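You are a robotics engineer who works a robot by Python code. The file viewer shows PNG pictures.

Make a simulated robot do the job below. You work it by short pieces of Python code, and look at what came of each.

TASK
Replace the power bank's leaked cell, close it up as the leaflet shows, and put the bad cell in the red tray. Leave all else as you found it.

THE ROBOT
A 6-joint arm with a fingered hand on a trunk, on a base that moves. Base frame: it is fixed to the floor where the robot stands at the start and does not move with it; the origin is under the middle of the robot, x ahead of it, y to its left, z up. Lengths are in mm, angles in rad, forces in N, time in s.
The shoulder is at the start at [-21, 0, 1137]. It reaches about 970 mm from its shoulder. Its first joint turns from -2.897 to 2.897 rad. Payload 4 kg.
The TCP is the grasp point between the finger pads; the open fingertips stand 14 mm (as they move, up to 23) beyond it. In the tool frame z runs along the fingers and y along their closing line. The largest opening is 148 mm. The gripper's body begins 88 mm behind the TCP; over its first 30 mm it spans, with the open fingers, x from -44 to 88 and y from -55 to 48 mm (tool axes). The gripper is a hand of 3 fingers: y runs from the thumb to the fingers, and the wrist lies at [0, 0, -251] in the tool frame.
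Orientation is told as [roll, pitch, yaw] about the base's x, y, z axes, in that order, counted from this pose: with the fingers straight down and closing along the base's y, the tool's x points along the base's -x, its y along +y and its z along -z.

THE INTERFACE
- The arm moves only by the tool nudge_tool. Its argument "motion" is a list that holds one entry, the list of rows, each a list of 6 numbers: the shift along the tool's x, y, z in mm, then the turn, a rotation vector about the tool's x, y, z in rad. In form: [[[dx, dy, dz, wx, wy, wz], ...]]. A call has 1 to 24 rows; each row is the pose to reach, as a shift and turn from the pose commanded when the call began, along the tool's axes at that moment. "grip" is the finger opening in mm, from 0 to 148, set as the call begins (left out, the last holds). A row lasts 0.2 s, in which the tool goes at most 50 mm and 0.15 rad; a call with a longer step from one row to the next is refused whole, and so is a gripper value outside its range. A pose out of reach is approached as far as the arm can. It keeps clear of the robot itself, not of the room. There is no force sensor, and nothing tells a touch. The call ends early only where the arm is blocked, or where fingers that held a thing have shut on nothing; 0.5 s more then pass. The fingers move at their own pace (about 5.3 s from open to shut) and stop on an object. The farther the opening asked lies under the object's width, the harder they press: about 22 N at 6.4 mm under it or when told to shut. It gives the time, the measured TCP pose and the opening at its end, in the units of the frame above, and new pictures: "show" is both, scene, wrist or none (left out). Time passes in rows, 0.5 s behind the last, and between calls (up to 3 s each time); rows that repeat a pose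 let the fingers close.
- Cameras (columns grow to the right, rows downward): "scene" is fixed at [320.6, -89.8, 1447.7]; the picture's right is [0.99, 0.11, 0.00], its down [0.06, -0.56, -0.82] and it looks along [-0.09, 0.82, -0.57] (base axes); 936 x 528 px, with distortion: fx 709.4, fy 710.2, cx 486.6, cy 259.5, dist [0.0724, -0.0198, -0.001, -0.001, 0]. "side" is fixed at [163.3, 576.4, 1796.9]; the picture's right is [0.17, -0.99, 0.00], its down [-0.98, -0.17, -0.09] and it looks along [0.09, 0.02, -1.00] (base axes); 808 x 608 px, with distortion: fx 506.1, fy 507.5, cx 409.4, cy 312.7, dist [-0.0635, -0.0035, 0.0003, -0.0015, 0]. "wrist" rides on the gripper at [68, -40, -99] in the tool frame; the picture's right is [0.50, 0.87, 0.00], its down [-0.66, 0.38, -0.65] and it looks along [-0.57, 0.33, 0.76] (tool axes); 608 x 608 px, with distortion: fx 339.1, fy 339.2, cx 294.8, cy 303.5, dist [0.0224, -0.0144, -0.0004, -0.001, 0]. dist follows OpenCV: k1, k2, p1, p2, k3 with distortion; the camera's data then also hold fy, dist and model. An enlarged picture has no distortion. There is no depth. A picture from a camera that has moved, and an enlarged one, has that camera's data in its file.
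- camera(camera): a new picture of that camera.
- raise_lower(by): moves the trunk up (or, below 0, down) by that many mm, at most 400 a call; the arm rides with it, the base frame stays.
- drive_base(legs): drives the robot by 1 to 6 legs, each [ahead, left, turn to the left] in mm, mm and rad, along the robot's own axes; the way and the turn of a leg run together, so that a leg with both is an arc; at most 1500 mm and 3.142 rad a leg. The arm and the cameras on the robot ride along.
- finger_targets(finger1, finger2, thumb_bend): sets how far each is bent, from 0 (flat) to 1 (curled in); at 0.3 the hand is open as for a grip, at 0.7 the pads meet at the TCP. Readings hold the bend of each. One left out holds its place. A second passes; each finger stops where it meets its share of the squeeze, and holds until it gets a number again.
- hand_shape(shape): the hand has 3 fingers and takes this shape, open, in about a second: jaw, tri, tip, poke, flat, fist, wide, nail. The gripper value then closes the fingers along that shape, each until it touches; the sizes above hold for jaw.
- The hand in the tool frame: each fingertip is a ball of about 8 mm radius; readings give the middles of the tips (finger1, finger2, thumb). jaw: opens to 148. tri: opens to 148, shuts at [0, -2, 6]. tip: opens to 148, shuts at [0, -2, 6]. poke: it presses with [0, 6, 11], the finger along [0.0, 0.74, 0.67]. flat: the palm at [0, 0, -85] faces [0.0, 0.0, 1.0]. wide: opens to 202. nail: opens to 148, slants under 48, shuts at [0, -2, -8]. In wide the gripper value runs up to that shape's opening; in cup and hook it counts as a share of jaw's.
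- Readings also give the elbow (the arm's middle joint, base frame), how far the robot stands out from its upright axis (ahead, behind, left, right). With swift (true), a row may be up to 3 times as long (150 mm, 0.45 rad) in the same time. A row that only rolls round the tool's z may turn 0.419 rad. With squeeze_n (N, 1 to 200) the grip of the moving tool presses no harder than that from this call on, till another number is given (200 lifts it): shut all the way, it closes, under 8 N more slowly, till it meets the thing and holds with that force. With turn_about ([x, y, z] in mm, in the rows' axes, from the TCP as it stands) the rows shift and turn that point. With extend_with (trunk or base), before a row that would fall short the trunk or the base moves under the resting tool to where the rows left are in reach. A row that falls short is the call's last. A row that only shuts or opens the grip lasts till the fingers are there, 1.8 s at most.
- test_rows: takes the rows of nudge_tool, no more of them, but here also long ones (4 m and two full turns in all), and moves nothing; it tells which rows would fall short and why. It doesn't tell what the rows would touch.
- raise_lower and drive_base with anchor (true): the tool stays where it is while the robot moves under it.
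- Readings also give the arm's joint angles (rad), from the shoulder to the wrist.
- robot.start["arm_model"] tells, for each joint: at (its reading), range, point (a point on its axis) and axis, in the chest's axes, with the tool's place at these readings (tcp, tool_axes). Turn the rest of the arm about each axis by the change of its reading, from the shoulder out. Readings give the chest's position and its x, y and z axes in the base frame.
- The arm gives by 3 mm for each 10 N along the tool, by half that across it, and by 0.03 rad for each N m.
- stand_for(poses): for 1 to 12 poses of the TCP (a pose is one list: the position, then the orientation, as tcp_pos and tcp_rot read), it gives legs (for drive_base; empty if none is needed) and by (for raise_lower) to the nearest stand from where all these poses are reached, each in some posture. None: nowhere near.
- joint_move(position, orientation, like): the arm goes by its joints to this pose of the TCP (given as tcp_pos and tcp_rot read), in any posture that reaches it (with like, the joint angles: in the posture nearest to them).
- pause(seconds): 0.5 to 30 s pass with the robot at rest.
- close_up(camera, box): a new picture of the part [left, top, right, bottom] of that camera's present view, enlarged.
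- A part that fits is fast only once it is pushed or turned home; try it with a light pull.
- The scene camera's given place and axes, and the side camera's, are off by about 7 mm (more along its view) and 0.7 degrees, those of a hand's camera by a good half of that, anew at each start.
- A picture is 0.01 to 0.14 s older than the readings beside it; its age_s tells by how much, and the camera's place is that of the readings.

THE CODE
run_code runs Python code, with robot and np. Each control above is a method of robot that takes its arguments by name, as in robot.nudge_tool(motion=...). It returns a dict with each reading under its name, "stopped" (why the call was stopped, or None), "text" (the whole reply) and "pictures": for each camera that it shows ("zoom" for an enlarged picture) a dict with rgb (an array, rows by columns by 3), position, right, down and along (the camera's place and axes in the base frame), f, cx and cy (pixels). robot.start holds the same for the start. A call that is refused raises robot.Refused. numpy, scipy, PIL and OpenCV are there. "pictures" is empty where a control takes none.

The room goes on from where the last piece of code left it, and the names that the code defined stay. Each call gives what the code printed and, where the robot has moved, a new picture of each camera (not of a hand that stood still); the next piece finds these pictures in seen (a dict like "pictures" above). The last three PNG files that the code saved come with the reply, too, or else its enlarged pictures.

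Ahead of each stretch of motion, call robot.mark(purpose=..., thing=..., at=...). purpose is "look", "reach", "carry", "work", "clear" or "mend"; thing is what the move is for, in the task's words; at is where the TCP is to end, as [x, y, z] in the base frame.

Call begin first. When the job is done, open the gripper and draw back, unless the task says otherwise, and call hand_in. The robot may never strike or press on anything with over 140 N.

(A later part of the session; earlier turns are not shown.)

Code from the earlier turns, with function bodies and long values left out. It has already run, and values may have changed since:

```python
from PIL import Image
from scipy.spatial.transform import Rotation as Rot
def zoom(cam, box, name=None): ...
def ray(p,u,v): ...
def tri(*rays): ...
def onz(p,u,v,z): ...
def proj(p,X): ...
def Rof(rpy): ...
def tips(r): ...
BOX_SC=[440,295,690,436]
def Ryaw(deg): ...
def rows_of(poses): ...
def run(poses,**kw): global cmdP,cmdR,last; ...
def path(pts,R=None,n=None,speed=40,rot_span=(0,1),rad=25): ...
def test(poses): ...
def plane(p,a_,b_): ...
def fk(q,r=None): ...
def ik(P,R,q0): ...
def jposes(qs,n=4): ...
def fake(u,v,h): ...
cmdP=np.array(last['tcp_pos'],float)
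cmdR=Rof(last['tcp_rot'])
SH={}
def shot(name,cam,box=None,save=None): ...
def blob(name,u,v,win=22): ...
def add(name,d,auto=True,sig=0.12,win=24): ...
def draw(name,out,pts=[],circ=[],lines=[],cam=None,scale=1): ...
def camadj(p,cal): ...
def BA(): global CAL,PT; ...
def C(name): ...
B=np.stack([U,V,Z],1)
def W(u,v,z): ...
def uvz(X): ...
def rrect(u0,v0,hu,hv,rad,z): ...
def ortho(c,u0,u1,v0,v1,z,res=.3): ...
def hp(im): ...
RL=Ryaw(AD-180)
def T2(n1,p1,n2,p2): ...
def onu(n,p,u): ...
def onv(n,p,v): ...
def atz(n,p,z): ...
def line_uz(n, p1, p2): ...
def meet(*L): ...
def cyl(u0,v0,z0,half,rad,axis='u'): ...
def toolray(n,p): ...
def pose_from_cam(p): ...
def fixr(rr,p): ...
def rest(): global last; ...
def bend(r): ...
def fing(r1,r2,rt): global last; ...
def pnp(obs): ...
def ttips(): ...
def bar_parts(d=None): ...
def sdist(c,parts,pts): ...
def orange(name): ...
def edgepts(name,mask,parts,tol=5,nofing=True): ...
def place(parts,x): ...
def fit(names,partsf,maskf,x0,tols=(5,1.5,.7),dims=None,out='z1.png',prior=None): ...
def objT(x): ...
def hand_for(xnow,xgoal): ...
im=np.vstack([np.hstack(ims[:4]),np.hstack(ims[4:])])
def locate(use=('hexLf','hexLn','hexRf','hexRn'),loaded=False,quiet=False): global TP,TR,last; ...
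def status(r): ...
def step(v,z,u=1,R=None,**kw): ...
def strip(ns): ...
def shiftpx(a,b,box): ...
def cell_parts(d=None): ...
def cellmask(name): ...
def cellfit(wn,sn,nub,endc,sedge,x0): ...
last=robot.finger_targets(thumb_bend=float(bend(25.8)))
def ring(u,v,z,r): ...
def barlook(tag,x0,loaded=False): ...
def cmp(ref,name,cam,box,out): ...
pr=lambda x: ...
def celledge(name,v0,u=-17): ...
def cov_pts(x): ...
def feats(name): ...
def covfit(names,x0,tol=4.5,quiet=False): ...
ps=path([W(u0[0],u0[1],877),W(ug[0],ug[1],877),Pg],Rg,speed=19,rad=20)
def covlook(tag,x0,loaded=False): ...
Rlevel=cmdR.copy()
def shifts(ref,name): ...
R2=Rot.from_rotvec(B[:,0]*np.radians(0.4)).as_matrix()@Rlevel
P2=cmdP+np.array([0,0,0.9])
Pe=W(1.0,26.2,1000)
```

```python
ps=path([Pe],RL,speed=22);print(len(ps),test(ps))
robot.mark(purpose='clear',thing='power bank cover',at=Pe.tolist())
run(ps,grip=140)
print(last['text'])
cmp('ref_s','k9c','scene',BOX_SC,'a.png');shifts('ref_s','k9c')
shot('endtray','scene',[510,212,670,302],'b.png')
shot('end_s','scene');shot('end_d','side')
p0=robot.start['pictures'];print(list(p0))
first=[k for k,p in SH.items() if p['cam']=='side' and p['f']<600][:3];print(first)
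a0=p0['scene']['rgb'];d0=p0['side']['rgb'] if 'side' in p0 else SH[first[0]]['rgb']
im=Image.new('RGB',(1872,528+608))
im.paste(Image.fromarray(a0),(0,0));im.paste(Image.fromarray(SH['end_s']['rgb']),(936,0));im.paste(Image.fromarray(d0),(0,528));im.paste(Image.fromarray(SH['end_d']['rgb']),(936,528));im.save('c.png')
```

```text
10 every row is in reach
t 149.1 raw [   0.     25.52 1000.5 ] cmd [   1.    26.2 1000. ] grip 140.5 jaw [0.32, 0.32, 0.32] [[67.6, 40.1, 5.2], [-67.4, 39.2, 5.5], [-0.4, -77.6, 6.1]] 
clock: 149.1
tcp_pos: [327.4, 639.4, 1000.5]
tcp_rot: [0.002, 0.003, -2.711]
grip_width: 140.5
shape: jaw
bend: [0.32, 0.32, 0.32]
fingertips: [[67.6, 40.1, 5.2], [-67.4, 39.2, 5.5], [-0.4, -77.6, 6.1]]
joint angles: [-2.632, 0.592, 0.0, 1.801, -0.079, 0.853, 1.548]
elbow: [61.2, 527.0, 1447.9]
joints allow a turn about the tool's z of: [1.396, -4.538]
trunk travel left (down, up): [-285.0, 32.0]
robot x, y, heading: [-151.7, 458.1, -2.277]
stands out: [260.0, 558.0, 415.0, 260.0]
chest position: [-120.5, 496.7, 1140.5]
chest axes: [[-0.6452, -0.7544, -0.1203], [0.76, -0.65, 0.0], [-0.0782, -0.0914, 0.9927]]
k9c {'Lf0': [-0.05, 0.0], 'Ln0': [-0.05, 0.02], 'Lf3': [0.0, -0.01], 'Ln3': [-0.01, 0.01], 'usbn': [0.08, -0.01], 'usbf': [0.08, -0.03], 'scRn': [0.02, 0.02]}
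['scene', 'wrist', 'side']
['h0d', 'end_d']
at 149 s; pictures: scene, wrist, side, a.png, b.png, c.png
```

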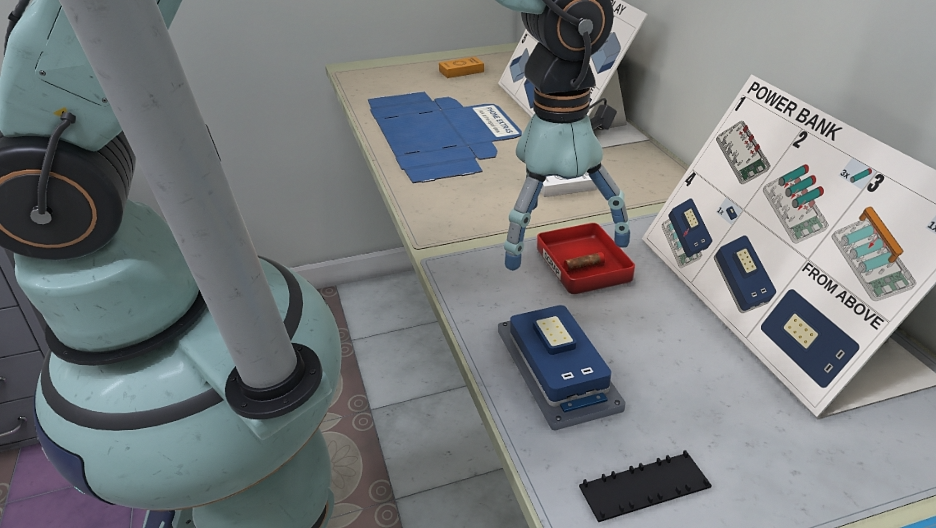

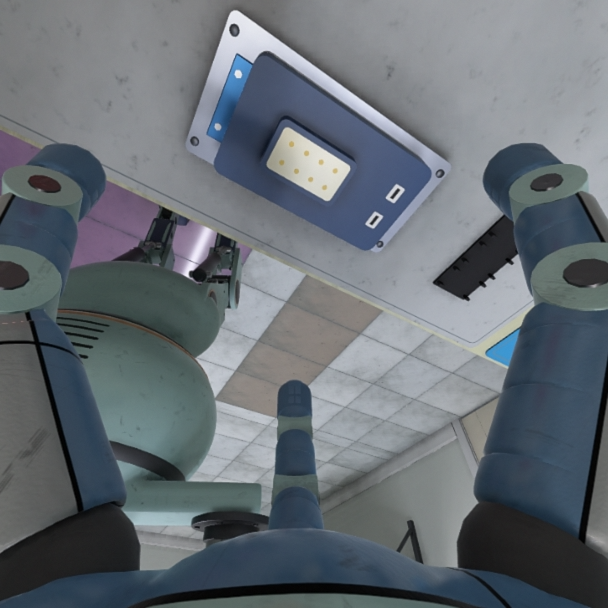

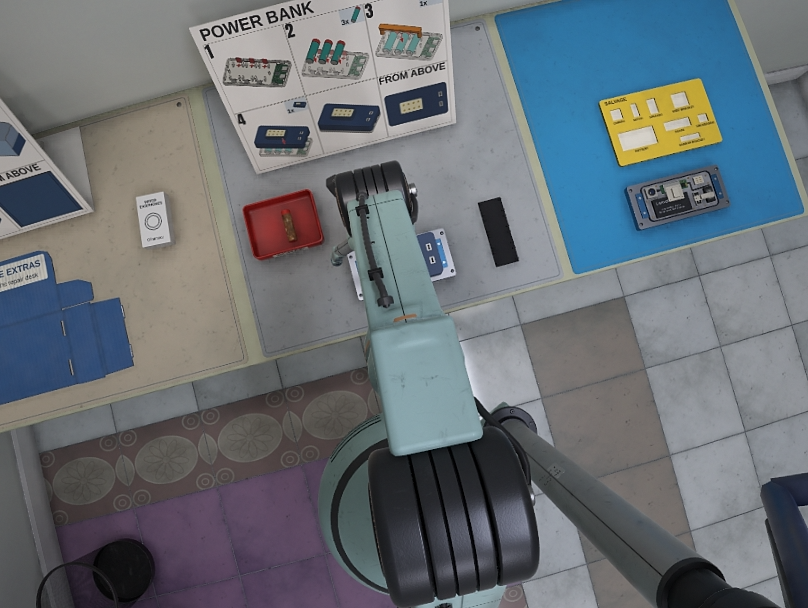

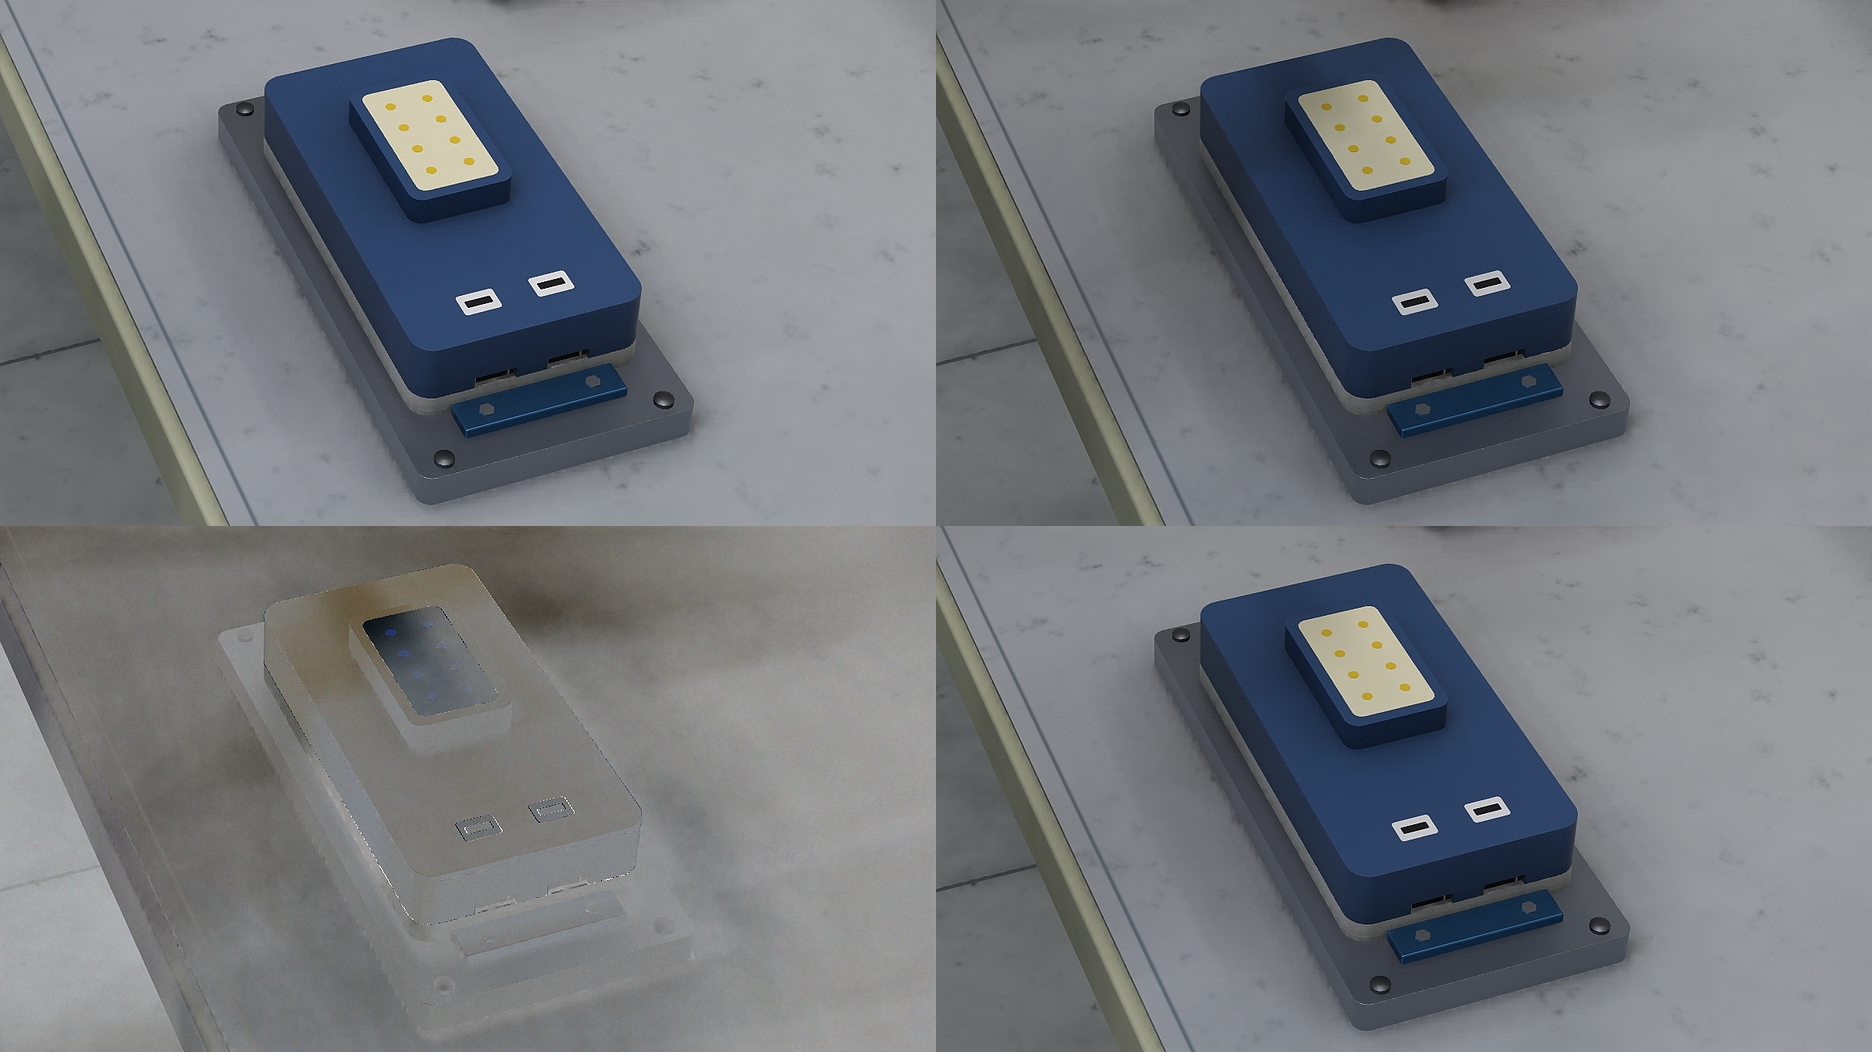

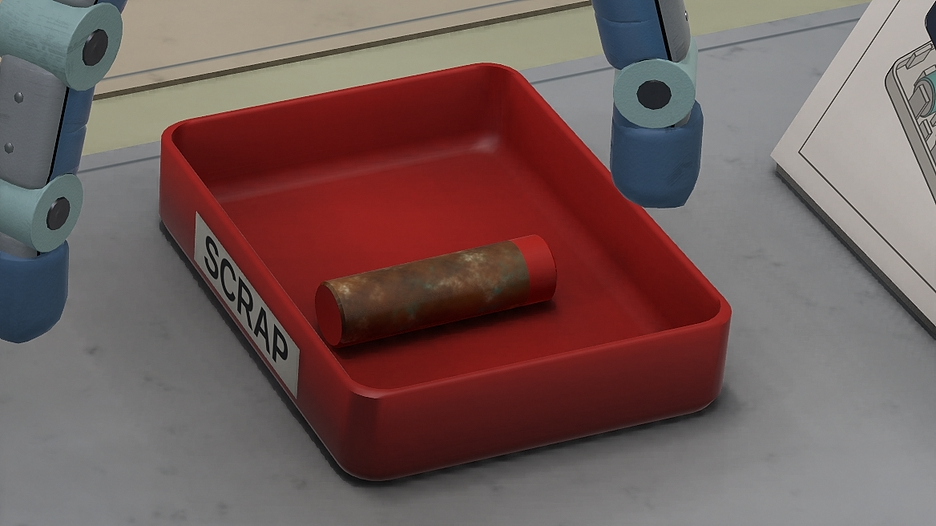

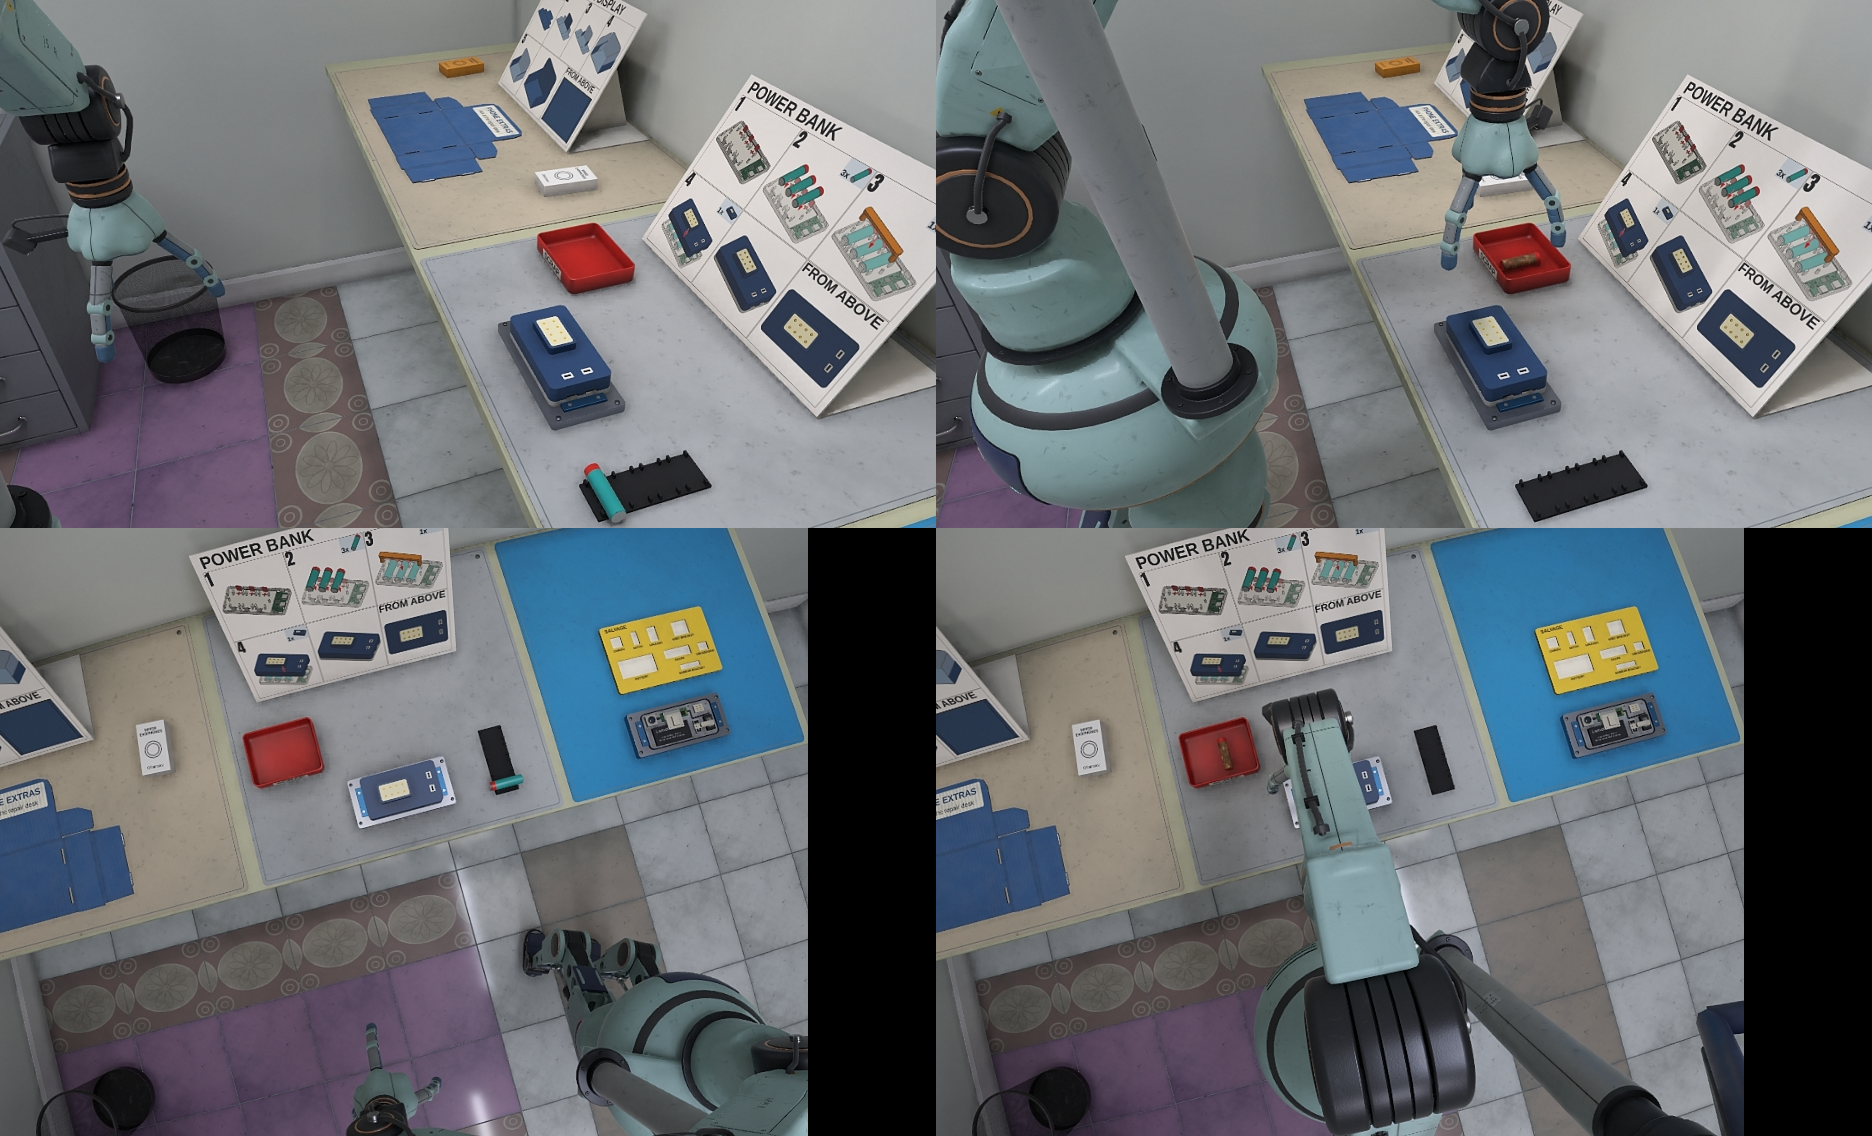

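Request:
hand_in()

```text
Handed in.
```

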